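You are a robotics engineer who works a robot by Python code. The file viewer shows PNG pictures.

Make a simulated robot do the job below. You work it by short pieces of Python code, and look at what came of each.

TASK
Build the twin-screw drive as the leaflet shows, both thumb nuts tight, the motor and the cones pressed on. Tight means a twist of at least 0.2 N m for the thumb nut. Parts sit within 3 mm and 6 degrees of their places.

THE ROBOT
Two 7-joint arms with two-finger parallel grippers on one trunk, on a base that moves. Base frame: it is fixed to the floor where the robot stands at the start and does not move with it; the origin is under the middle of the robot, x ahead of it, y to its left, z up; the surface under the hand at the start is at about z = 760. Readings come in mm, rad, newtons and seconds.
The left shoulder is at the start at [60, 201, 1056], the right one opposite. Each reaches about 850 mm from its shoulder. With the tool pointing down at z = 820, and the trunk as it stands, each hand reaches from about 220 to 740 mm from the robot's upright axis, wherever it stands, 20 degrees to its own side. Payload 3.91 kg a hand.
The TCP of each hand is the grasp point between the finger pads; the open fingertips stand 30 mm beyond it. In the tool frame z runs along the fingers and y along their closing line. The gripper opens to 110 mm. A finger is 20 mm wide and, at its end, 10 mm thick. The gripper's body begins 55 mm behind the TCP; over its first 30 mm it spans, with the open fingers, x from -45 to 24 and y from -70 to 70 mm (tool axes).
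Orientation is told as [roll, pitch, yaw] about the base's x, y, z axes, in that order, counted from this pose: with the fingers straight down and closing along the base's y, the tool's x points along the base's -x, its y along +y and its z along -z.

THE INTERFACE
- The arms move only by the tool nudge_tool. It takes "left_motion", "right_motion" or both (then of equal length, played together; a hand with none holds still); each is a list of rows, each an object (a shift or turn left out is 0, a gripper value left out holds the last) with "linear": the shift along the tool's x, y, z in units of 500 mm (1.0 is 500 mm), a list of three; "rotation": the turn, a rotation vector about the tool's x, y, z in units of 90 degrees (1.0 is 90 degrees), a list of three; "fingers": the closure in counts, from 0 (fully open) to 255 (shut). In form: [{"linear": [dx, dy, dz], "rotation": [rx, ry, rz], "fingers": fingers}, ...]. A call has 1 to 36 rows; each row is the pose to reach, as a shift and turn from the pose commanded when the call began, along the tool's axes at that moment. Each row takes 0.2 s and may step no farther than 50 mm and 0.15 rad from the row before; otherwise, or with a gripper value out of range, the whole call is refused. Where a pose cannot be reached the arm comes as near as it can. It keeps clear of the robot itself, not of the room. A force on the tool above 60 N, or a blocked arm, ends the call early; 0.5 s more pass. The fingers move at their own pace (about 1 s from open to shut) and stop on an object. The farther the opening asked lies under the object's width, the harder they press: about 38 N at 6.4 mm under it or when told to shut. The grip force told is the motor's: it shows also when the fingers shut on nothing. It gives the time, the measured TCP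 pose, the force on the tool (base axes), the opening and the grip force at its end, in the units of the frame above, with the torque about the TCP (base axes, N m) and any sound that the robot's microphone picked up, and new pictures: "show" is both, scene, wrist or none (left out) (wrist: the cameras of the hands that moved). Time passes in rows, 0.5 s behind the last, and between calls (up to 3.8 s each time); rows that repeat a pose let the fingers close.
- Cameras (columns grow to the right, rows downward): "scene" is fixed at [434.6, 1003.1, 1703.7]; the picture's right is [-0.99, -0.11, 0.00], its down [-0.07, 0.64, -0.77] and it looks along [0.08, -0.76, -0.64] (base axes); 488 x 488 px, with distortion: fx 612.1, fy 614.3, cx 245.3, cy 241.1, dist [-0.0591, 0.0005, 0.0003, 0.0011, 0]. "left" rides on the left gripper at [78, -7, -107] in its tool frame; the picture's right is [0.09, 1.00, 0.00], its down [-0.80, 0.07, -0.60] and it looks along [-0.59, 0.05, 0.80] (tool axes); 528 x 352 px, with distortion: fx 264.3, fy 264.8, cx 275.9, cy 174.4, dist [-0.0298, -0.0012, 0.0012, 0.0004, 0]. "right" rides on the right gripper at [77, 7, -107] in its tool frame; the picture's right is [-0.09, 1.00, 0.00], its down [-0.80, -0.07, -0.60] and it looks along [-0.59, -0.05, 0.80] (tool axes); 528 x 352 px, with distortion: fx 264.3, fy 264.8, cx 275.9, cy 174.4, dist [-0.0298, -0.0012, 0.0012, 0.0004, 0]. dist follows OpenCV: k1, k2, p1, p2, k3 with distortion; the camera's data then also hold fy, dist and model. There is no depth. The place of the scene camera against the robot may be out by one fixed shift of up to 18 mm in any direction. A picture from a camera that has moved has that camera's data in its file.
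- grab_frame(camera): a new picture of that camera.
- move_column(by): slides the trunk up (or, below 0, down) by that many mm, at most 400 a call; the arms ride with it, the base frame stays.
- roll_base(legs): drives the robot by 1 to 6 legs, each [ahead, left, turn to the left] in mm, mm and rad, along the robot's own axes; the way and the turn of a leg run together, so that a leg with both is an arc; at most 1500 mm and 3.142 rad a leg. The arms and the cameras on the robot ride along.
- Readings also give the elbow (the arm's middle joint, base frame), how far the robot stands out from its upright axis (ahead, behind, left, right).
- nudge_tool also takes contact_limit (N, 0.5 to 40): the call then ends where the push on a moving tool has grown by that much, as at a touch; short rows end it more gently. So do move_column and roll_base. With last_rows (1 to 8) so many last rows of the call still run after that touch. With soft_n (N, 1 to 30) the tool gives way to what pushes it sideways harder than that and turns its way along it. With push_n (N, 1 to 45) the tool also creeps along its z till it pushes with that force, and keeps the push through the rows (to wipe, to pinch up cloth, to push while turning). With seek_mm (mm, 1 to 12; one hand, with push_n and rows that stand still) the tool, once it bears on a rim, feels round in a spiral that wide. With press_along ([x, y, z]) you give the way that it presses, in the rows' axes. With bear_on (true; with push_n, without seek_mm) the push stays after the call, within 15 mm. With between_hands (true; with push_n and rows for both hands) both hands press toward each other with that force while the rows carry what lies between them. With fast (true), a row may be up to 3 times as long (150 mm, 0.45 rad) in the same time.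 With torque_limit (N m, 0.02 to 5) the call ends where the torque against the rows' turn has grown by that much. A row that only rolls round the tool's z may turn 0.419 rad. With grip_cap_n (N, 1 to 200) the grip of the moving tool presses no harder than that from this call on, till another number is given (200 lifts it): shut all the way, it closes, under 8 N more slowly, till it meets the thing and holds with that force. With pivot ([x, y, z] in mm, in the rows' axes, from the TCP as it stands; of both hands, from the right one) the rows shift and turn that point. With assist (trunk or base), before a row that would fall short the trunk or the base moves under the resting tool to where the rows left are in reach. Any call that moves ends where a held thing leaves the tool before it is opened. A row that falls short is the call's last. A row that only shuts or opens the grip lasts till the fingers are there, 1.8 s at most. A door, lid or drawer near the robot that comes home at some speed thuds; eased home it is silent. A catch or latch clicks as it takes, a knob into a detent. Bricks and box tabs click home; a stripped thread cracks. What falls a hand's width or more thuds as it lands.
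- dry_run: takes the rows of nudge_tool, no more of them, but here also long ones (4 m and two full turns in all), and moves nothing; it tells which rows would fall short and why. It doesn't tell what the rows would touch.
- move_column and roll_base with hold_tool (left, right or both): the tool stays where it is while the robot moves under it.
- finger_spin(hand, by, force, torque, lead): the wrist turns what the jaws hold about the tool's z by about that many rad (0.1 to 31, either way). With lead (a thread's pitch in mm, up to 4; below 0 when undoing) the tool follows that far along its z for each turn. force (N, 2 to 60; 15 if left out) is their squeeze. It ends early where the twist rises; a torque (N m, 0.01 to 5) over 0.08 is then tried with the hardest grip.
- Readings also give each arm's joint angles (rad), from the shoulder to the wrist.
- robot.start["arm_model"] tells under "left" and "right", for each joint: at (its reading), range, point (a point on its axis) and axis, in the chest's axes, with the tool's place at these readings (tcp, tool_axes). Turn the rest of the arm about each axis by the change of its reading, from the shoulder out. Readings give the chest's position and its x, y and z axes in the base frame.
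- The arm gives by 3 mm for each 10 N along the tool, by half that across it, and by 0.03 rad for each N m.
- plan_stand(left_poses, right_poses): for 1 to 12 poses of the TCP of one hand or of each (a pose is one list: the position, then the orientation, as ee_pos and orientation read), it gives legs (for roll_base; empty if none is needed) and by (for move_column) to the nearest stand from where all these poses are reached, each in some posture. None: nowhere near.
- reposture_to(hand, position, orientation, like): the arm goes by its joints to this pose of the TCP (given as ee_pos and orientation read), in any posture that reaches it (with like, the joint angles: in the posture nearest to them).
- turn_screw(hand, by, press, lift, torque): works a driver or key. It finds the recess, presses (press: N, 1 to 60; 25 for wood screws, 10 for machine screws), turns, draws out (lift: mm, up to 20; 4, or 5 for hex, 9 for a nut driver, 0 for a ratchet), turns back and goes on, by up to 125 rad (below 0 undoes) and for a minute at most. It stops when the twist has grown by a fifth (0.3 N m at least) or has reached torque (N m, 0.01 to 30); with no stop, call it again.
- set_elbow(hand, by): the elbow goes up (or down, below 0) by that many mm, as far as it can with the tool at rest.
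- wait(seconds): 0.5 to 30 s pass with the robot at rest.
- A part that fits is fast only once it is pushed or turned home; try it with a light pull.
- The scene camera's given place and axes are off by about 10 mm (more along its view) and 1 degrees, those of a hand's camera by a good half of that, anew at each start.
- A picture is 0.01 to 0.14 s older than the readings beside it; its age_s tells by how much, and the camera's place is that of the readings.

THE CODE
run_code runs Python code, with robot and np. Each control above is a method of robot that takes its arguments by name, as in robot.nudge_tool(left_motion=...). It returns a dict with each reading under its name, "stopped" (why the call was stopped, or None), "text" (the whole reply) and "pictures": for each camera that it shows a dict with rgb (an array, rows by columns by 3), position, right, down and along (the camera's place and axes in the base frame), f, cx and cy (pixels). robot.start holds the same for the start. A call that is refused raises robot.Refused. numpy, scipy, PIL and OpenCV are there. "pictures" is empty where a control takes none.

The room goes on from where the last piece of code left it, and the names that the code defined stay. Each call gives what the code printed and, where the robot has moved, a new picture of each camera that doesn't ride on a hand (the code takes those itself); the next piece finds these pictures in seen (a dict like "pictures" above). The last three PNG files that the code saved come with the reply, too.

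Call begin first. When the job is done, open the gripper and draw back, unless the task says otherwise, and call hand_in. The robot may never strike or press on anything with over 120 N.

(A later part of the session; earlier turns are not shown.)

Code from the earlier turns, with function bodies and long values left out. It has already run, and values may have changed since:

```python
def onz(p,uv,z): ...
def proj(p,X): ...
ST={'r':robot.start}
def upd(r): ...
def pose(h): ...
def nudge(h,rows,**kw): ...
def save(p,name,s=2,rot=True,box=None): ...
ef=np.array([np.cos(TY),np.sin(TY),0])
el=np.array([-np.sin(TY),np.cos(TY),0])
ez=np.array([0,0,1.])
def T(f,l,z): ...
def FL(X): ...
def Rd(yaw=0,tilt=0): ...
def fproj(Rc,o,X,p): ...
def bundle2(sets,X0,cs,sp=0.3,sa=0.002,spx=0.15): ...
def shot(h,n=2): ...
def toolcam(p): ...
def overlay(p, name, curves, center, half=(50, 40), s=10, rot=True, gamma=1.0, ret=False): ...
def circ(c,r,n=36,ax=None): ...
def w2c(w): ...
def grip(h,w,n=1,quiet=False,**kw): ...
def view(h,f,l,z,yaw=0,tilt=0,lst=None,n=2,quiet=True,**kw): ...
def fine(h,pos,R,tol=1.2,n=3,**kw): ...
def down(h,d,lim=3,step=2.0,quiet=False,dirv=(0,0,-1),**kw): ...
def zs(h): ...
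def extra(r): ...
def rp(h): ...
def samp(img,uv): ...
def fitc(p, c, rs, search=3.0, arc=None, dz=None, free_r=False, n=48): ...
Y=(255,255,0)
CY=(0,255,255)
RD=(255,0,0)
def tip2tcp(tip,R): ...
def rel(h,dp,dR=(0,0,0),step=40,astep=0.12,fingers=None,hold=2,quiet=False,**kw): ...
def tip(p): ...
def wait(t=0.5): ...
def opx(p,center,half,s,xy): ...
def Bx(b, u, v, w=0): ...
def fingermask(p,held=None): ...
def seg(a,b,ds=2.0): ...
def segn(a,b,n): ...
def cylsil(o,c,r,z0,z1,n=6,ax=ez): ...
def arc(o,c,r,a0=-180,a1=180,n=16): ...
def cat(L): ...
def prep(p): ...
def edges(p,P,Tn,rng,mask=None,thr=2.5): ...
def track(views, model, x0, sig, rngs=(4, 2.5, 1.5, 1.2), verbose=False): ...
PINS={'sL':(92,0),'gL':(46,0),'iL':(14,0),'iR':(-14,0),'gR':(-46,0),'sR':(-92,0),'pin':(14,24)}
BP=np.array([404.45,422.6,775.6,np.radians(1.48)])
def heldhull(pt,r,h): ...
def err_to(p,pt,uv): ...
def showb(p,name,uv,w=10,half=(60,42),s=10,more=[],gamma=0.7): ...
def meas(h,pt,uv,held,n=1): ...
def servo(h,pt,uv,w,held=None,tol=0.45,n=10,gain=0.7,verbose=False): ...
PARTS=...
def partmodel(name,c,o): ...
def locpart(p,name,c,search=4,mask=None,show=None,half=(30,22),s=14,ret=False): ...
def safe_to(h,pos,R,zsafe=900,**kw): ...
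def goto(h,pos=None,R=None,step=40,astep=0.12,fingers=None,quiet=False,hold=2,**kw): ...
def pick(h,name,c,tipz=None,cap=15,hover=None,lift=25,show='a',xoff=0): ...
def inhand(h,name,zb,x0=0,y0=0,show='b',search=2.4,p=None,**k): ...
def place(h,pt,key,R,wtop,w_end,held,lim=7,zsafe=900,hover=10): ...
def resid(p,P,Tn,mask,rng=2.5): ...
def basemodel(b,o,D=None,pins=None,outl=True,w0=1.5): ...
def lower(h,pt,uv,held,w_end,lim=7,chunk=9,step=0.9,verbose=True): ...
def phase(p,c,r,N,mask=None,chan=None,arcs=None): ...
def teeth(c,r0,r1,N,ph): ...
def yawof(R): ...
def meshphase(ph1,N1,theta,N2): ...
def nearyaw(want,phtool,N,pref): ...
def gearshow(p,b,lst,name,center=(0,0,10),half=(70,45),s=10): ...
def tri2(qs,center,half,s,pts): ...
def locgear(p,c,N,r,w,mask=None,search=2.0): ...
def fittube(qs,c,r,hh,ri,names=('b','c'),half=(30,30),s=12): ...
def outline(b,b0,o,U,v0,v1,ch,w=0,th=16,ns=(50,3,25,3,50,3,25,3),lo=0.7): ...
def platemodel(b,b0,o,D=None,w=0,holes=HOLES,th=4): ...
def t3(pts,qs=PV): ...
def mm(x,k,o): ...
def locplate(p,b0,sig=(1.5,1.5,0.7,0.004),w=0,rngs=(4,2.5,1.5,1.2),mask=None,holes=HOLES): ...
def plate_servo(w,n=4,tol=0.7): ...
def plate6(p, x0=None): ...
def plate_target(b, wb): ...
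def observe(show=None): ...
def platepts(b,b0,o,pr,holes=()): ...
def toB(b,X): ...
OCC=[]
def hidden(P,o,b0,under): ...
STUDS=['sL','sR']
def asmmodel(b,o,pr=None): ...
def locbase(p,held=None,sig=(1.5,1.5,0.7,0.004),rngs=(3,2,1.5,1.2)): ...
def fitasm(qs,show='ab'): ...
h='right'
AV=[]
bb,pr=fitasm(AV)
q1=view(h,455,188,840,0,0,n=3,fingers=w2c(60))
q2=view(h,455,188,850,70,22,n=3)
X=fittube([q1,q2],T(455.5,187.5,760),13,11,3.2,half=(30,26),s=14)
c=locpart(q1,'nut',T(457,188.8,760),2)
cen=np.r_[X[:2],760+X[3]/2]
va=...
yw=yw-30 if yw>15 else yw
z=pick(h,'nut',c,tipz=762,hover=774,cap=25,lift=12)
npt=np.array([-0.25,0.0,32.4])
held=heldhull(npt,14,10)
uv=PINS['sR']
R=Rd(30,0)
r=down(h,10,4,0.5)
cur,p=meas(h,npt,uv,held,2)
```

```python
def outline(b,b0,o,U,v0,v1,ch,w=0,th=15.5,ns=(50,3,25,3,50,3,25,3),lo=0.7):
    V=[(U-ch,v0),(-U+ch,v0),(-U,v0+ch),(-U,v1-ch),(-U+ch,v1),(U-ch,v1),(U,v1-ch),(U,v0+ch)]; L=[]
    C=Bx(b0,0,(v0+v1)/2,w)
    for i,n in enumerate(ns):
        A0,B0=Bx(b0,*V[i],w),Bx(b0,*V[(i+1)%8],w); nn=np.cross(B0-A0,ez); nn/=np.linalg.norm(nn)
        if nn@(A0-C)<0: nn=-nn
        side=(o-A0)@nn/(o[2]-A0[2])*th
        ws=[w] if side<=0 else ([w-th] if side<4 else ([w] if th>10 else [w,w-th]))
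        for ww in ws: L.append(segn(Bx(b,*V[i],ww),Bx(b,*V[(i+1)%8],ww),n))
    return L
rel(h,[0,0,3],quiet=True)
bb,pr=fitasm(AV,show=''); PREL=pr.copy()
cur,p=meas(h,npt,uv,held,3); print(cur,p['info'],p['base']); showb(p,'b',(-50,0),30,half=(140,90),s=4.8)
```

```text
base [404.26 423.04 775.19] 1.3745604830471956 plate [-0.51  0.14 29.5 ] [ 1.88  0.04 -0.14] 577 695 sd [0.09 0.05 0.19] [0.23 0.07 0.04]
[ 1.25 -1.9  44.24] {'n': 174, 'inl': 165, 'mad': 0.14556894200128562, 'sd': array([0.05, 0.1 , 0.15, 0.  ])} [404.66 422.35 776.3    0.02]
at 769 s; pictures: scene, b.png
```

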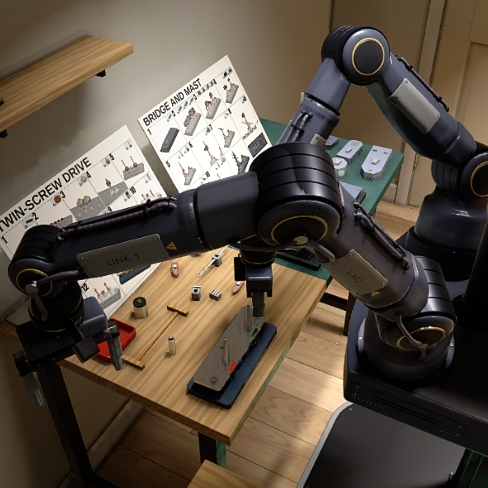

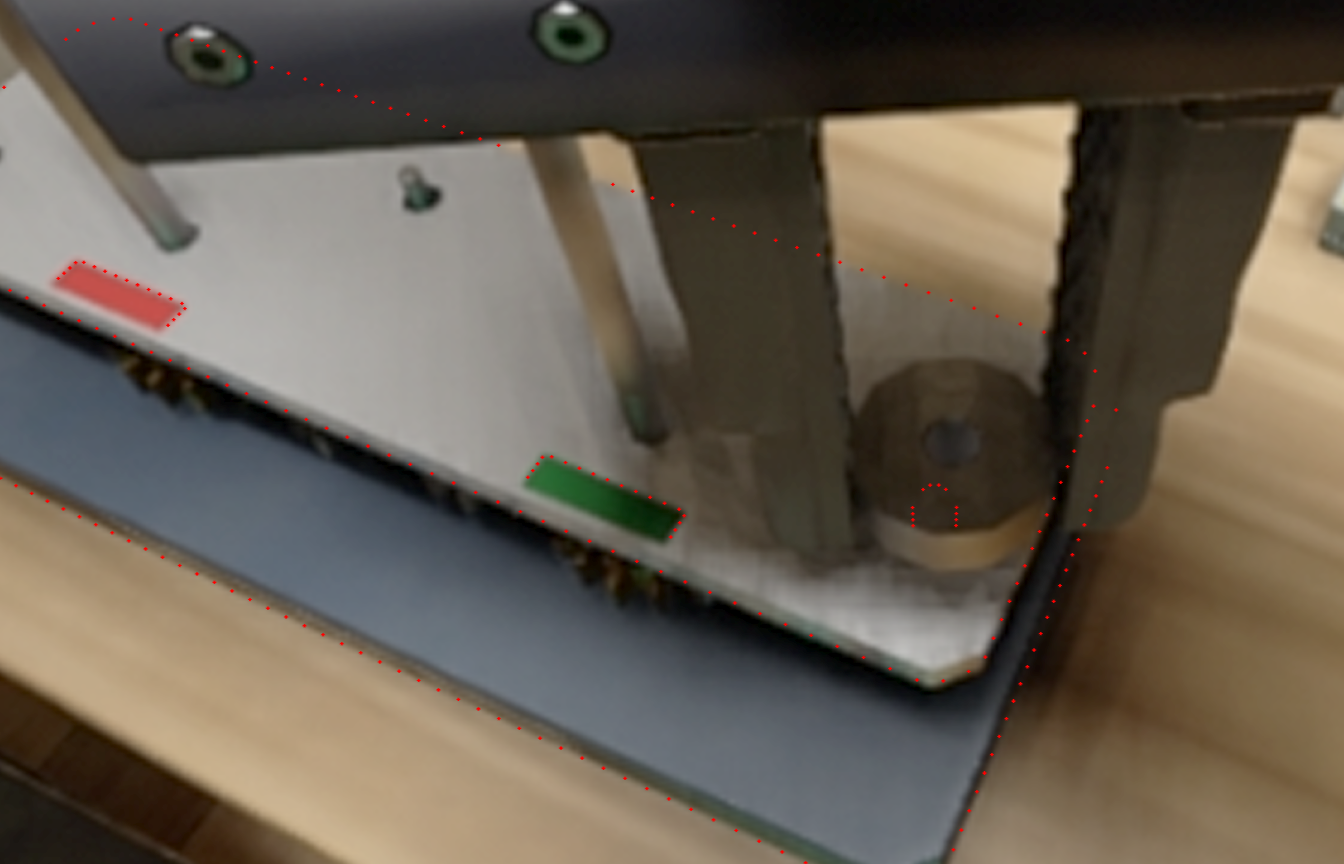

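```python
p=servo(h,npt,uv,42.5,held,tol=0.35,n=12)
r=nudge(h,[{}]*8,push_n=4); rp(h)
cur,p=meas(h,npt,uv,held,2); print(cur); showb(p,'a',uv,42,half=(45,36),s=11)
```

```text
servo 8 [-0.07  0.32 -0.52] base [404.35 422.85 775.01] 1.46 162 169
right t 775.7 fl [407.87 330.73 844.7 ] rpy [ 0.06  0.17 29.93] Fm [1.43 0.83 0.42] T [ 0.02 -0.1   0.  ] w 24.6 gf 22.4 
[ 0.43 -0.15 36.87]
at 776 s; pictures: scene, a.png
```

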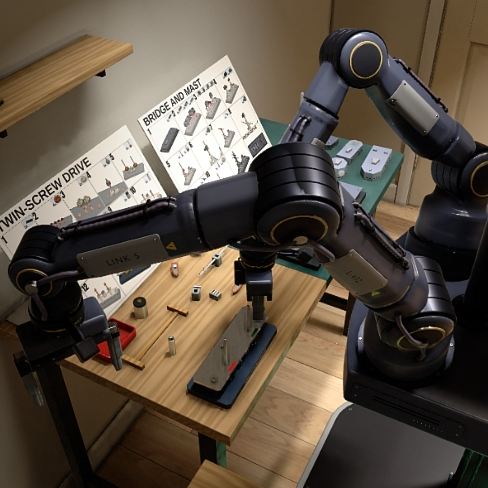

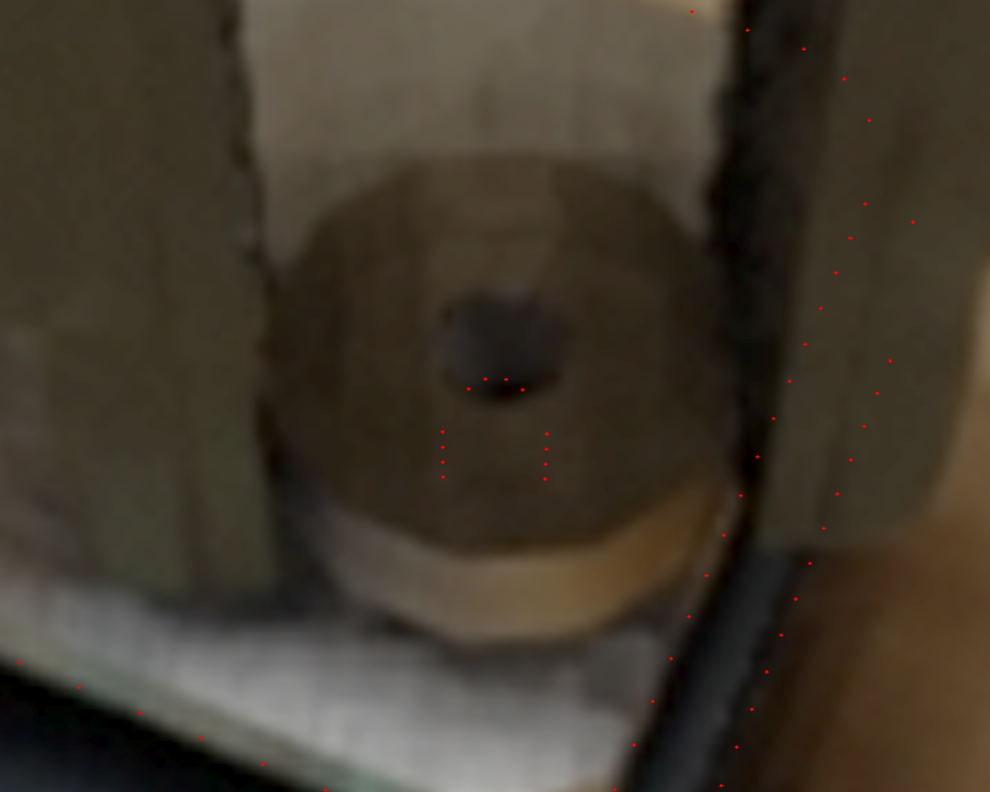

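```python
r=nudge(h,[{}]*8,push_n=4); rp(h)
cur,p=meas(h,npt,uv,held,2); print(cur)
def spinrows(ang,step=0.25,hold=2):
    n=int(np.ceil(abs(ang)/step)); rows=[{'rotation':[0,0,ang*i/n/(np.pi/2)]} for i in range(1,n+1)]; return rows+[rows[-1]]*hold
r=nudge(h,spinrows(np.radians(120)),push_n=4,torque_limit=0.15); rp(h)
cur,p=meas(h,npt,uv,held,2); print(cur,p['info']['inl'],p['base']); showb(p,'a',uv,30,half=(100,70),s=6)
```

```text
right t 777.5 fl [406.85 330.85 840.6 ] rpy [ 0.11  0.17 29.93] Fm [1.97 1.63 2.08] T [ 0.08 -0.06  0.  ] w 24.6 gf 22.1 
[ 0.85  0.33 34.11]
right t 779.9 fl [405.73 329.1  840.8 ] rpy [ -0.29  -0.17 -90.56] Fm [-0.46 -2.98  3.33] T [-0.03  0.07  0.04] w 24.6 gf 21.8 
[-0.26 -1.34 33.58] 97 [402.83 422.45 776.25   0.02]
at 780 s; pictures: scene, a.png
```

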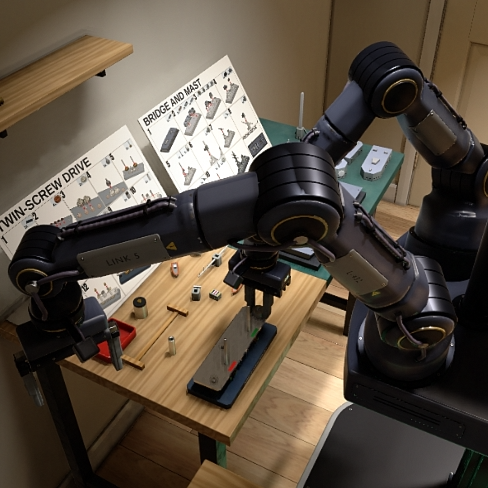

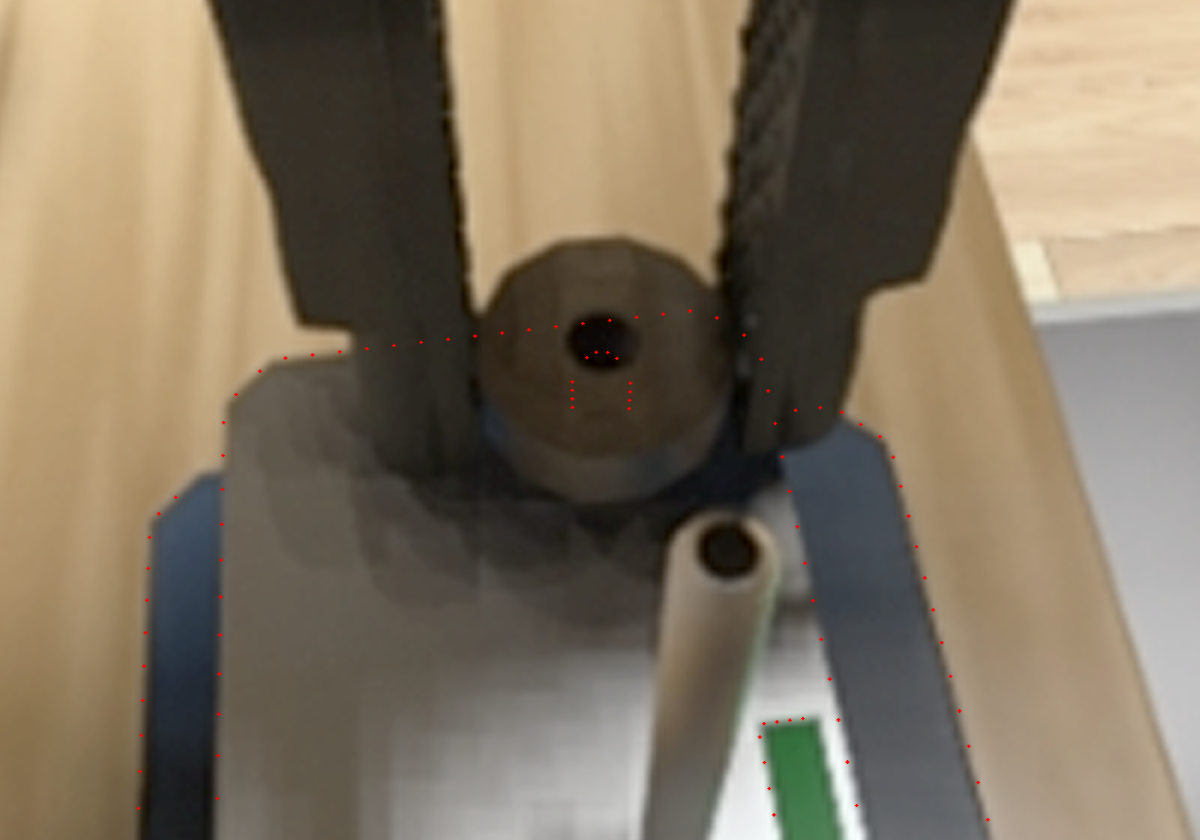

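```python
rel(h,T(-0.1,-0.3,0.8),quiet=True)
r=upd(robot.finger_spin(hand=h,by=4*np.pi,force=15,lead=1.0)); rp(h)
def nutheight(key,show='a',w0=32):
    p=shot(h,3); b=locbase(p,np.r_[circ(p['R'].T@(Bx(BP,*PINS[key],30)-p['tcp']),15,12),circ(p['R'].T@(Bx(BP,*PINS[key],45)-p['tcp']),15,12)])
    c=Bx(b,*PINS[key],0)
    mod=lambda x,k,o: partmodel('nut',c+ez*x[0]+x[1]*p['R'][:,1],o)
    best=None
    for w in (w0-2,w0,w0+2):
        x,info=track([(p,fingermask(p))],mod,[w,0],[2,0.4],(2.5,1.5,1.2))
        if best is None or info['inl']>best[1]['inl']: best=(x,info)
    x,info=best
    print('  nut underside at',x,info['inl'],info['n'],'| tcp',FL(p['tcp']-c),'base',b[:3],round(np.degrees(b[3]),2),p['info']['inl'])
    if show: overlay(p,show,[(p['mod'],RD),(mod(x,0,p['position'])[0],CY)],c+35*ez,(70,50),8,gamma=0.7)
    return x[0],p
w,p=nutheight('sR')
```

```text
right t 826.6 fl [406.03 328.9  839.8 ] rpy [ -0.4   -0.57 -91.25] Fm [ 0.05 -0.18 -0.69] T [-0.01 -0.02  0.01] w 38.8 gf 0.0 fingers rolled: 12.566 | strokes: 5
  nut underside at [33.59 -0.25] 28 42 | tcp [ 0.31  0.1  64.82] base [404.21 421.79 776.96] 1.28 86
at 827 s; pictures: scene, a.png
```

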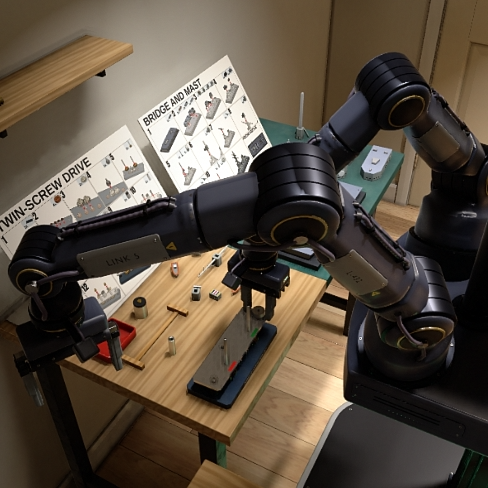

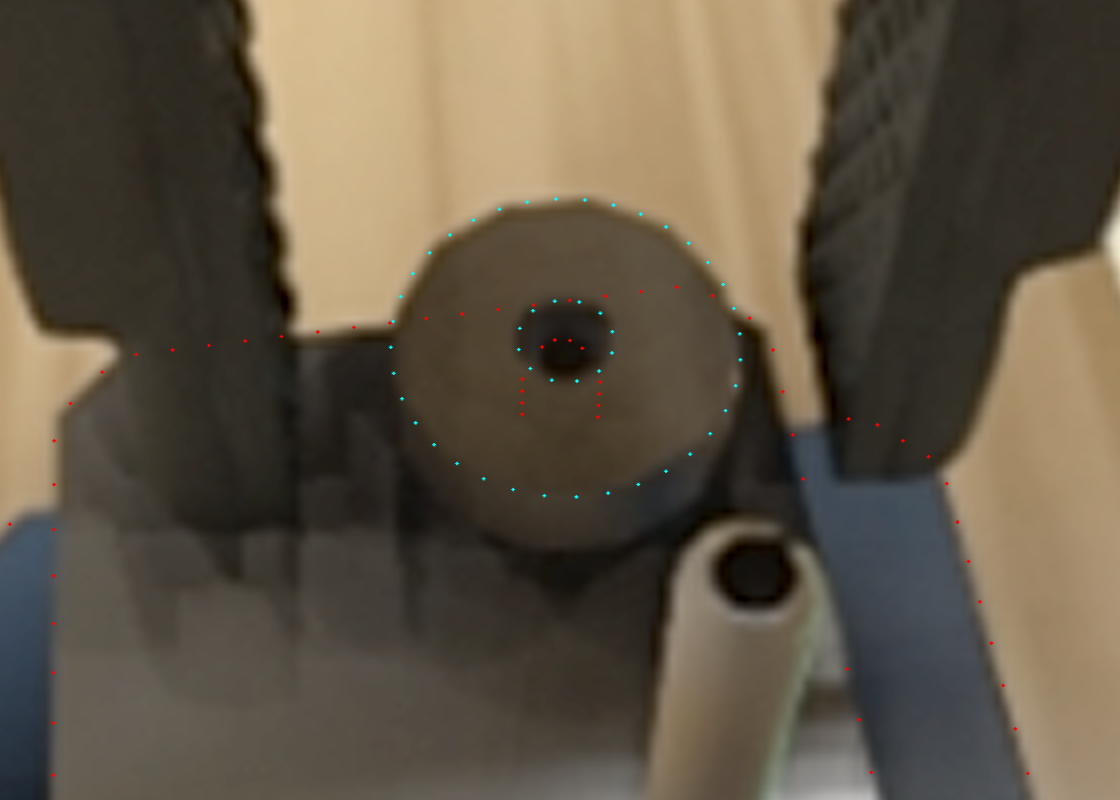

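```python
r=upd(robot.finger_spin(hand=h,by=6*np.pi,force=15,lead=1.0)); rp(h)
w,p=nutheight('sR',w0=31)
```

```text
right t 896.4 fl [405.58 330.01 839.2 ] rpy [-0.23  0.97 59.84] Fm [-0.02 -0.58 -0.24] T [0.03 0.   0.04] w 39.3 gf 0.0 fingers rolled: 12.008 | strokes: 8 | stopped: it turns too hard, or the strokes slip, at about 0.33 N m
  nut underside at [31.5   0.08] 31 37 | tcp [-0.44  0.3  62.94] base [405.33 422.01 775.04] 1.25 73
at 896 s; pictures: scene, a.png
```

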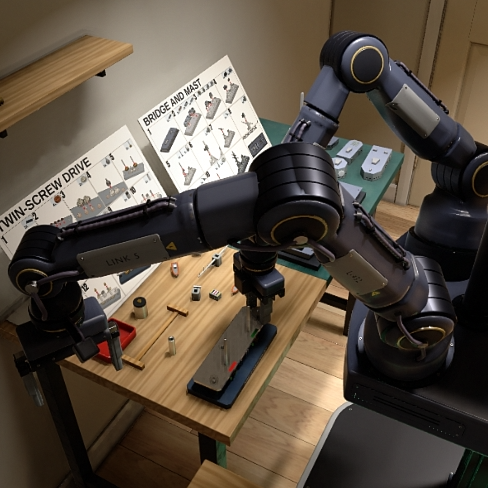

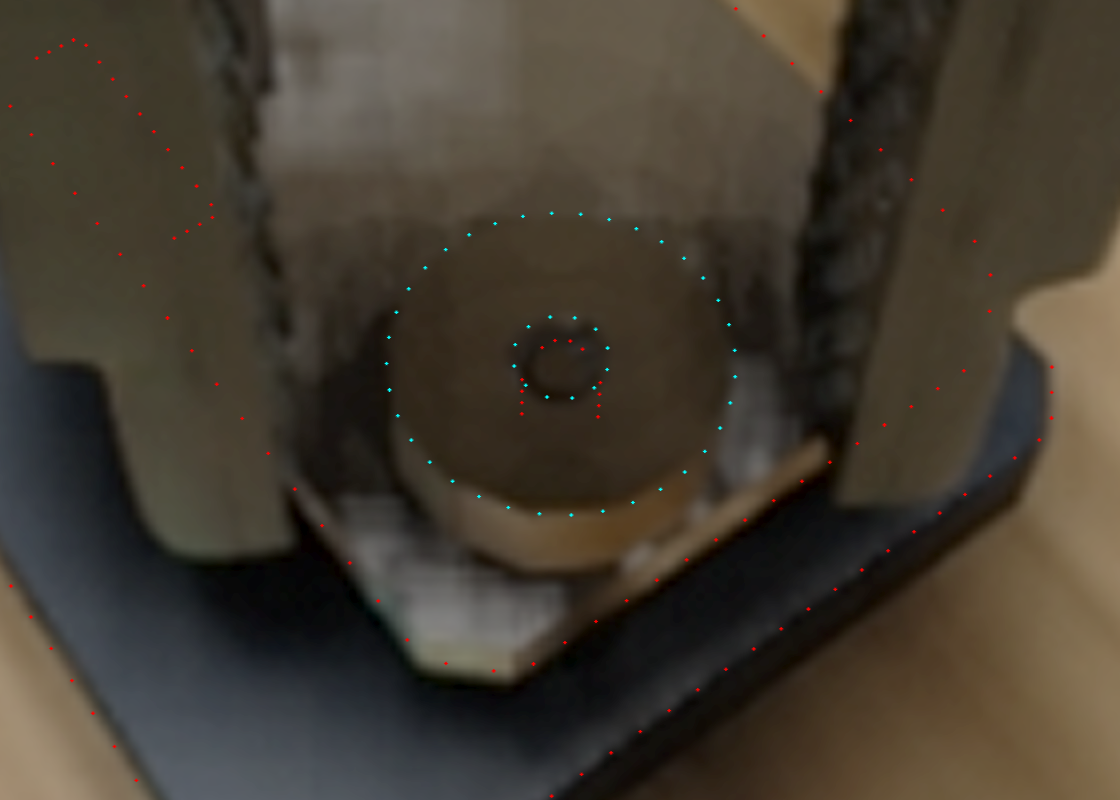

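```python
rel(h,[0,0,30],step=8,quiet=True,hold=0); rel(h,T(0,-40,60),step=15,quiet=True,hold=0)
goto(h,T(420,255,900),Rd(80,10),quiet=True,hold=0,fingers=0)
p=view(h,415,262,835,85,44,n=4)
OCC[:]=[(46,0,3,30,99),(-46,0,3,30,99),(-92,0,13.3,30,40)]; STUDS[:]=['sL']
b=locbase(p); print(b,p['info'])
c=Bx(b,-92,0)
overlay(p,'a',[(p['mod'],RD),(circ(c+40*ez,13),CY),(circ(c+30*ez,13),Y)],c+25*ez+8*ef,(70,45),10,gamma=0.55)
overlay(p,'b',[],c+25*ez+8*ef,(70,45),10,gamma=0.55);
```

```text
[404.8  419.17 776.54   0.02] {'n': 269, 'inl': 197, 'mad': 0.22993583792821842, 'sd': array([0.06, 0.25, 0.09, 0.  ])}
at 902 s; pictures: scene, a.png, b.png
```

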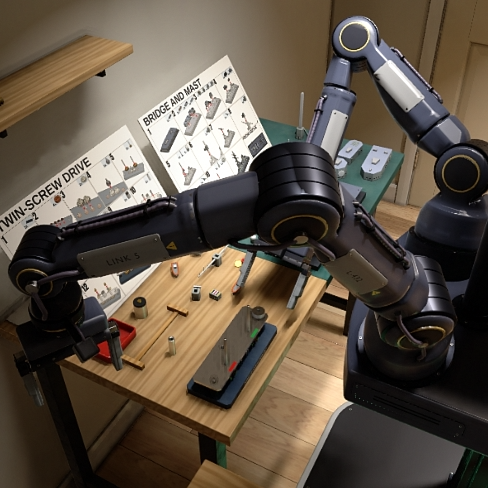

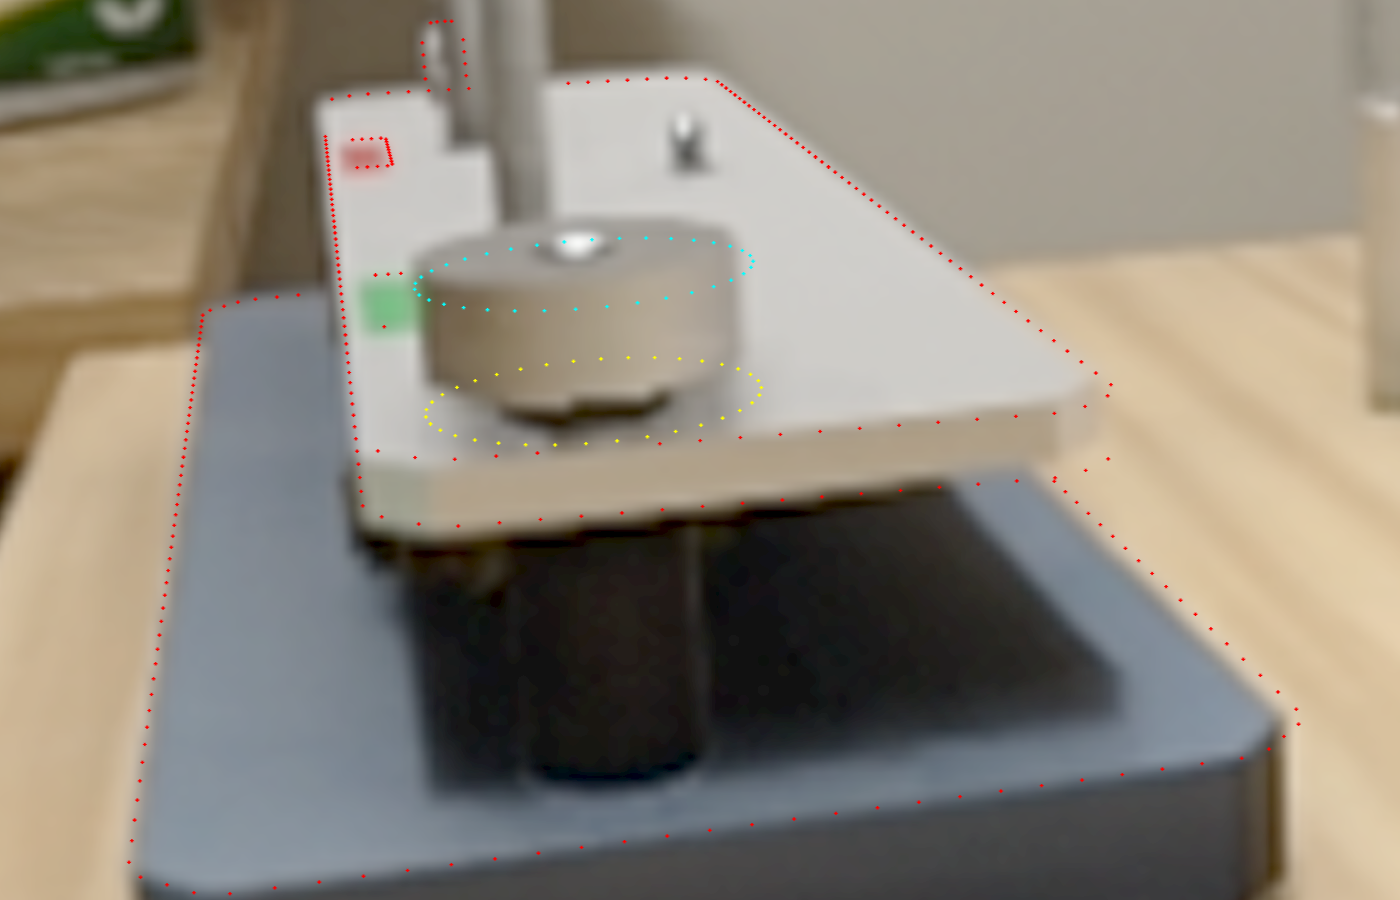

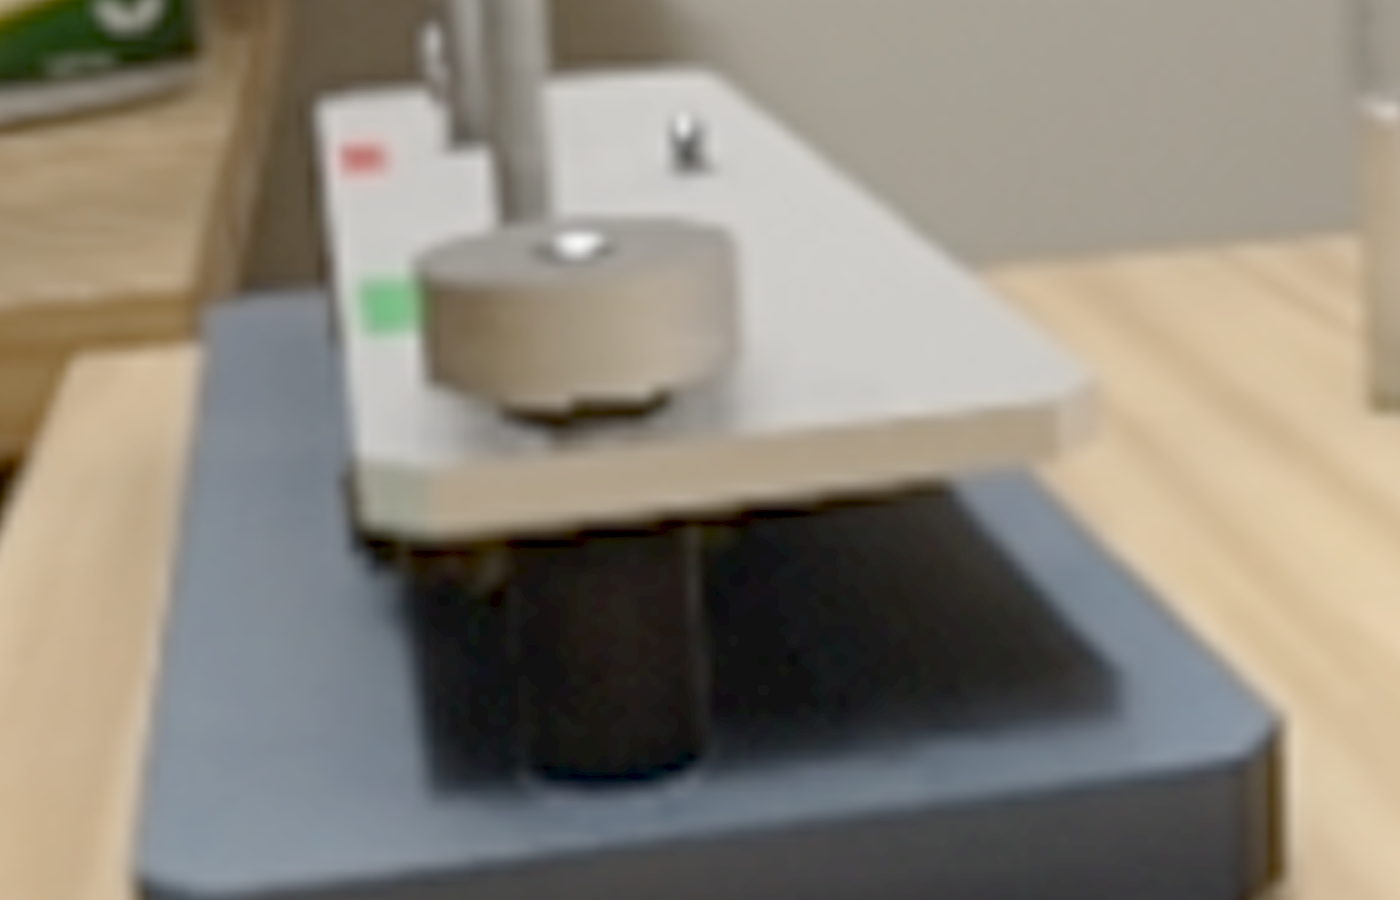

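```python
import inspect
h='right'
goto(h,T(420,245,900),Rd(80,10),step=20)
print(FL(pose(h)[0]))
```

```text
right t 903.3 fl [420.24 244.83 898.1 ] rpy [ -0.46 -10.08  80.13] Fm [ 0.55 -0.79  0.57] T [-0.02 -0.01  0.  ] w 110.1 gf 0.1 
[420.24 244.83 898.1 ]
at 903 s; pictures: scene
```

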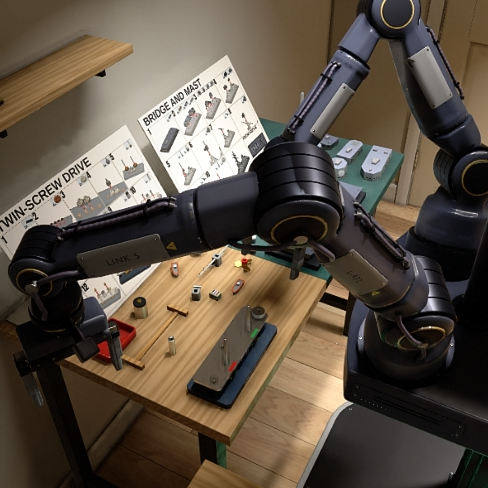

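```python
safe_to(h,T(605,-248,835),Rd(0,0),zsafe=905,fingers=w2c(44))
p=shot(h,3); save(p,'a',2)
cB=locpart(p,'nut',T(605,-248,760),4,mask=fingermask(p),show='b')
```

```text
nut [ 608.49 -249.75  760.  ] 43 / 48
at 910 s; pictures: scene, a.png, b.png
```

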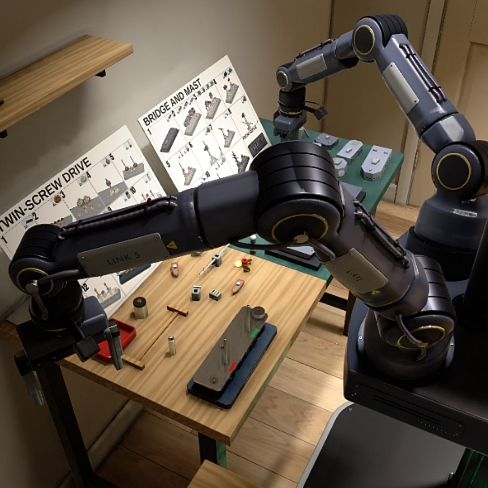

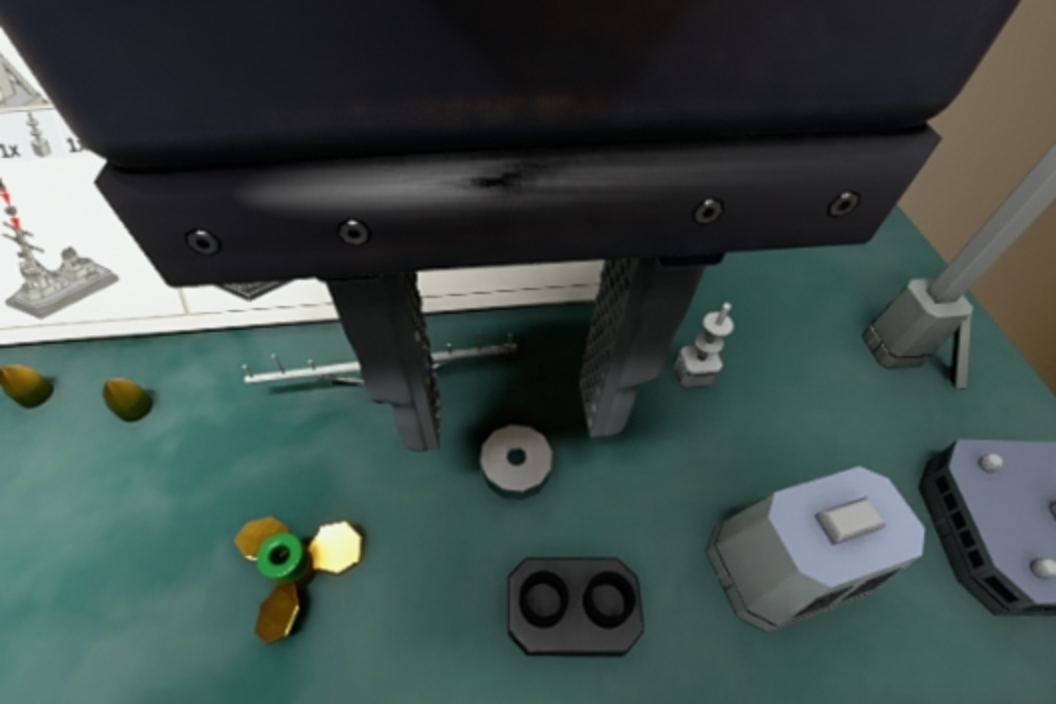

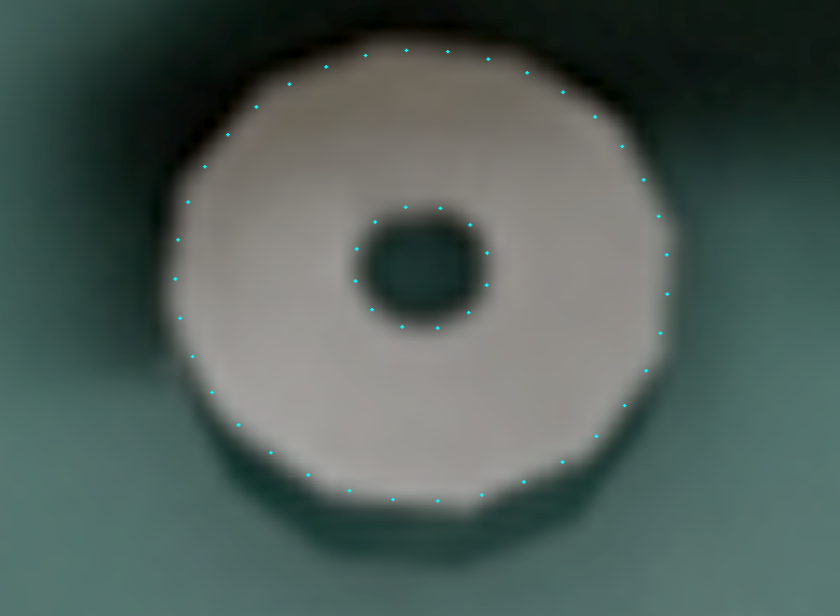

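```python
def flats(p,c,z,n=12,rr=(10.5,15.5)):
    img=prep(p); a=np.radians(np.arange(0,360,2.)); rs=np.arange(rr[0],rr[1],0.05)
    P=np.r_[c[:2],z]+ (rs[None,:,None]*(np.cos(a)[:,None,None]*ef+np.sin(a)[:,None,None]*el))
    U=proj(p,P.reshape(-1,3)).reshape(len(a),len(rs),2)
    v=samp(img,U); g=np.linalg.norm(v[:,6:]-v[:,:-6],axis=-1); r=rs[3:-3][g.argmax(1)]
    A=np.c_[np.ones_like(a),np.cos(a),np.sin(a),np.cos(2*a),np.sin(2*a),np.cos(n*a),np.sin(n*a)]
    x=np.linalg.lstsq(A,r,rcond=None)[0]
    va=np.degrees(np.arctan2(x[6],x[5]))/n
    print('r',x[0],'amp',np.hypot(x[5],x[6]),'vertex at',va,'off',x[1:5])
    return va
va=flats(p,cB,770.5)
```

```text
r 13.002222222222256 amp 0.10964867787078286 vertex at 3.209908031349561 off [-0.24  0.04 -0.08 -0.04]
at 910 s; pictures: none, as the robot has not moved
```

```python
goto(h,np.r_[cB[:2],815],Rd(-11.8,0),step=10)
z=pick(h,'nut',cB,tipz=762,cap=25,hover=775,lift=30,show='a')
print(z)
ptN=inhand(h,'nut',30+z-760)
```

```text
right t 910.7 fl [ 607.87 -250.38  812.6 ] rpy [  0.29   0.11 -11.66] Fm [ 0.08 -0.03  0.04] T [0.01 0.03 0.01] w 44.0 gf 0.1 
   nut [ 606.84 -250.14  760.  ] 45 / 48
   nut [ 608.03 -248.88  760.  ] 46 / 48
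   nut [ 607.11 -249.99  760.  ] 43 / 48
   off [0.08 0.02 0.  ]
right t 916.7 fl [ 608.05 -250.31  792.2 ] rpy [  0.06   0.29 -11.49] Fm [ 0.14 -0.01  0.22] T [-0.01  0.02  0.  ] w 24.6 gf 22.8 
   tip z 762.4038762099674 763.2735538783388 762.2
right t 918.3 fl [ 607.93 -248.95  822.5 ] rpy [  0.06   0.29 -11.6 ] Fm [-0.4   0.14  0.42] T [-0.02 -0.01  0.01] w 24.6 gf 22.0 
762.7258100294354
   nut [ 608.21 -248.86  788.35] 41 / 45
   in hand [-0.59 -0.01 32.72]
at 918 s; pictures: scene, a.png, b.png
```

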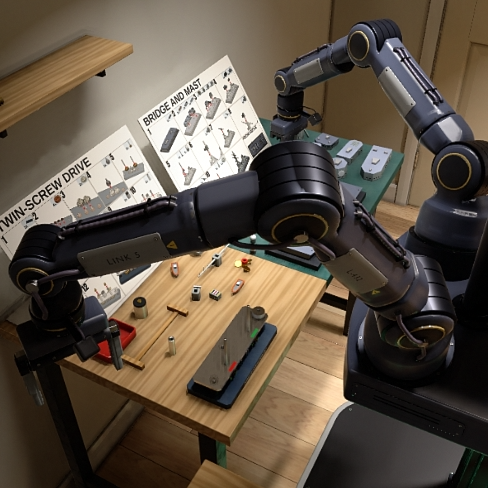

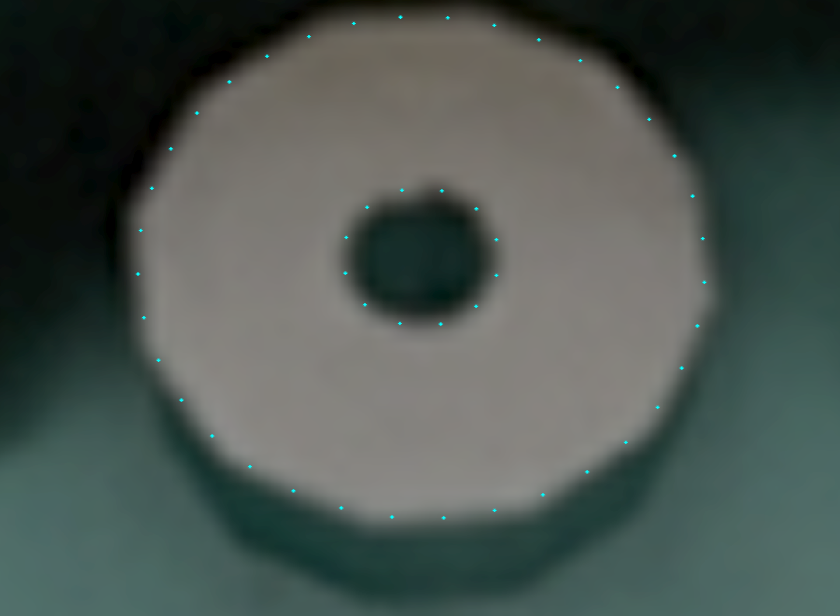

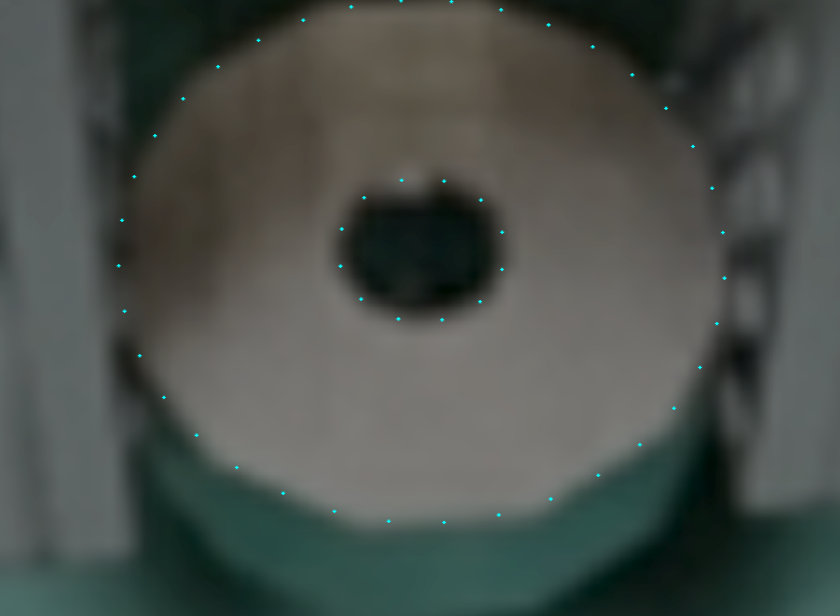

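```python
heldN=heldhull(ptN,13.5,11)
R=Rd(30,0)
tcp=Bx(BP,*PINS['sL'],60)-R@ptN
safe_to(h,tcp,R,zsafe=955)
p=shot(h,3); b=locbase(p,heldN); print(b,p['info']['inl'],p['info']['n'], FL(err_to(p,ptN,PINS['sL'])))
save(p,'a',2); showb(p,'b',(70,0),30,(90,60),7)
```

```text
[404.39 422.27 774.87   0.02] 88 130 [  0.11   0.31 -58.63]
at 927 s; pictures: scene, a.png, b.png
```

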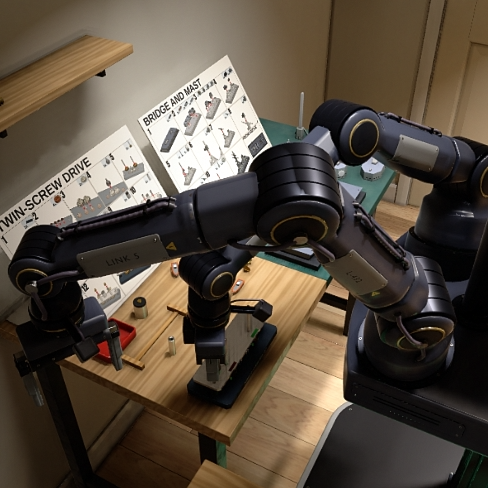

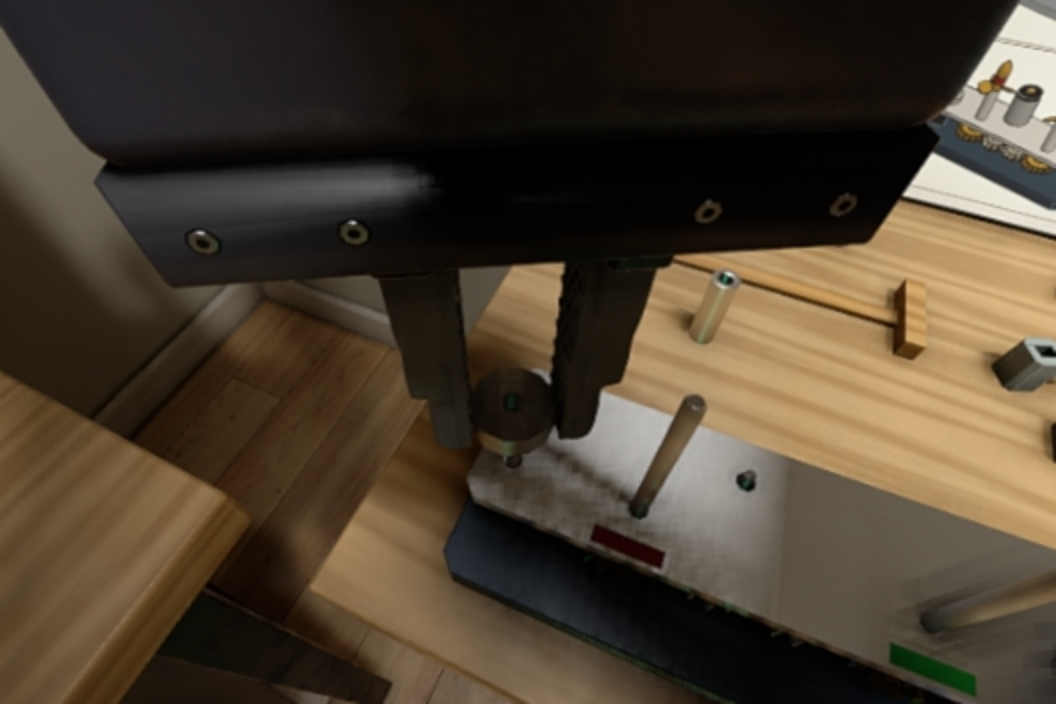

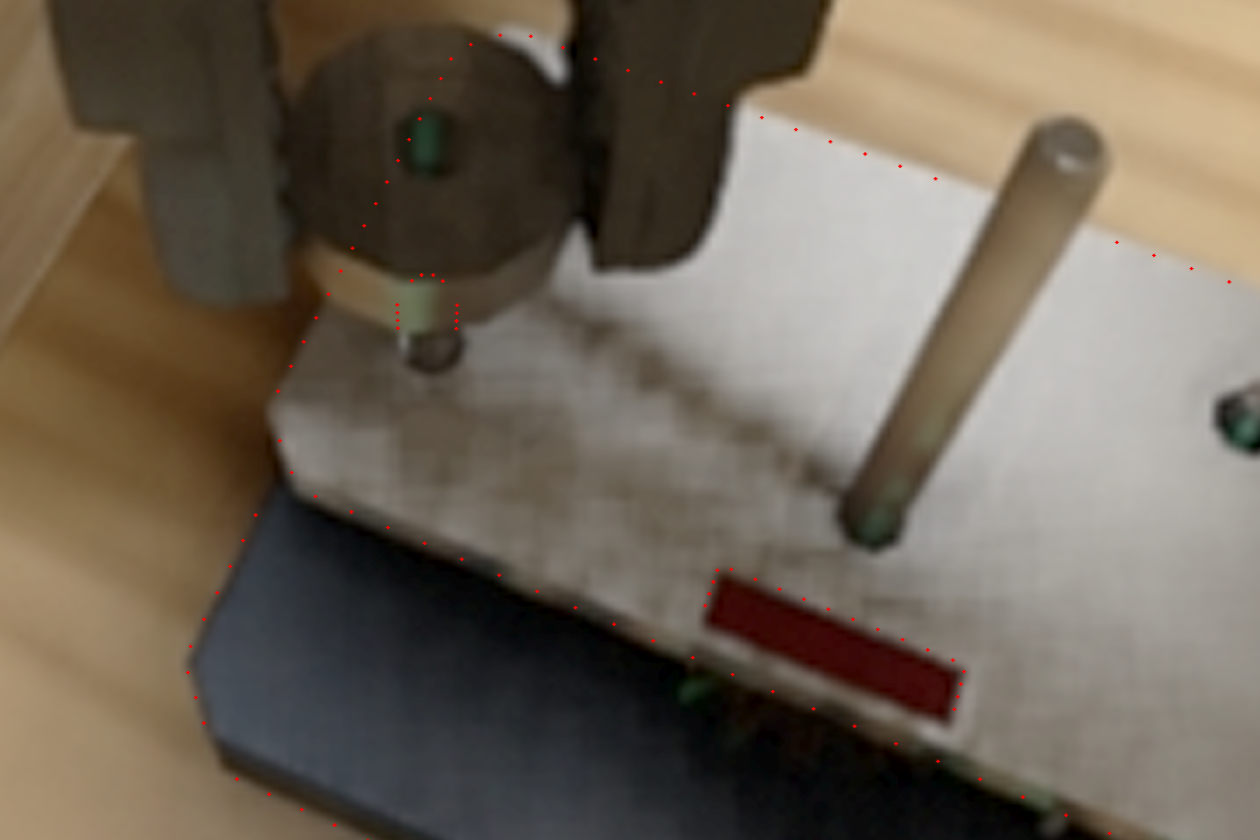

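```python
def fitasm(qs,show='ab',held=None):
    def mm(x,k,o): return asmmodel(x[:4]+np.r_[x[10:].reshape(-1,3)[k],0],o,x[4:10])
    x,info=track([(q,fingermask(q,held)) for q in qs],mm,np.r_[BP,PREL,np.zeros(3*len(qs))],np.r_[1.5,1.5,1,.01,.5,.5,1,.03,.005,.005,np.ones(3*len(qs))*.5],(3,2,1.5,1.2))
    print('base',x[:3],np.degrees(x[3]),'plate',x[4:7],np.degrees(x[7:10]),info['inl'],info['n'],'sd',info['sd'][4:7],np.degrees(info['sd'][7:10]))
    for k,n in enumerate(show): overlay(qs[k],n,[(mm(x,k,qs[k]['position'])[0],RD)],Bx(x,0,10,20),(140,90),4.8,gamma=0.7)
    return x[:4],x[4:10]
print(PREL)
V=[p]
goto(h,Bx(BP,92,0,95)-R@ptN,R,step=10,quiet=True)
view(h,470,530,900,-10,0,V,3)
view(h,470,480,915,-25,0,V,3)
bb,pr=fitasm([V[1],V[2],V[0]],show='abc',held=heldN)
```

```text
[-0.51  0.14 29.5   0.03  0.   -0.  ]
base [404.45 422.28 774.88] 1.1638067064497446 plate [-0.53 -0.16 29.76] [0.23 0.26 0.08] 583 607 sd [0.09 0.03 0.16] [0.12 0.06 0.04]
at 932 s; pictures: scene, a.png, b.png, c.png
```

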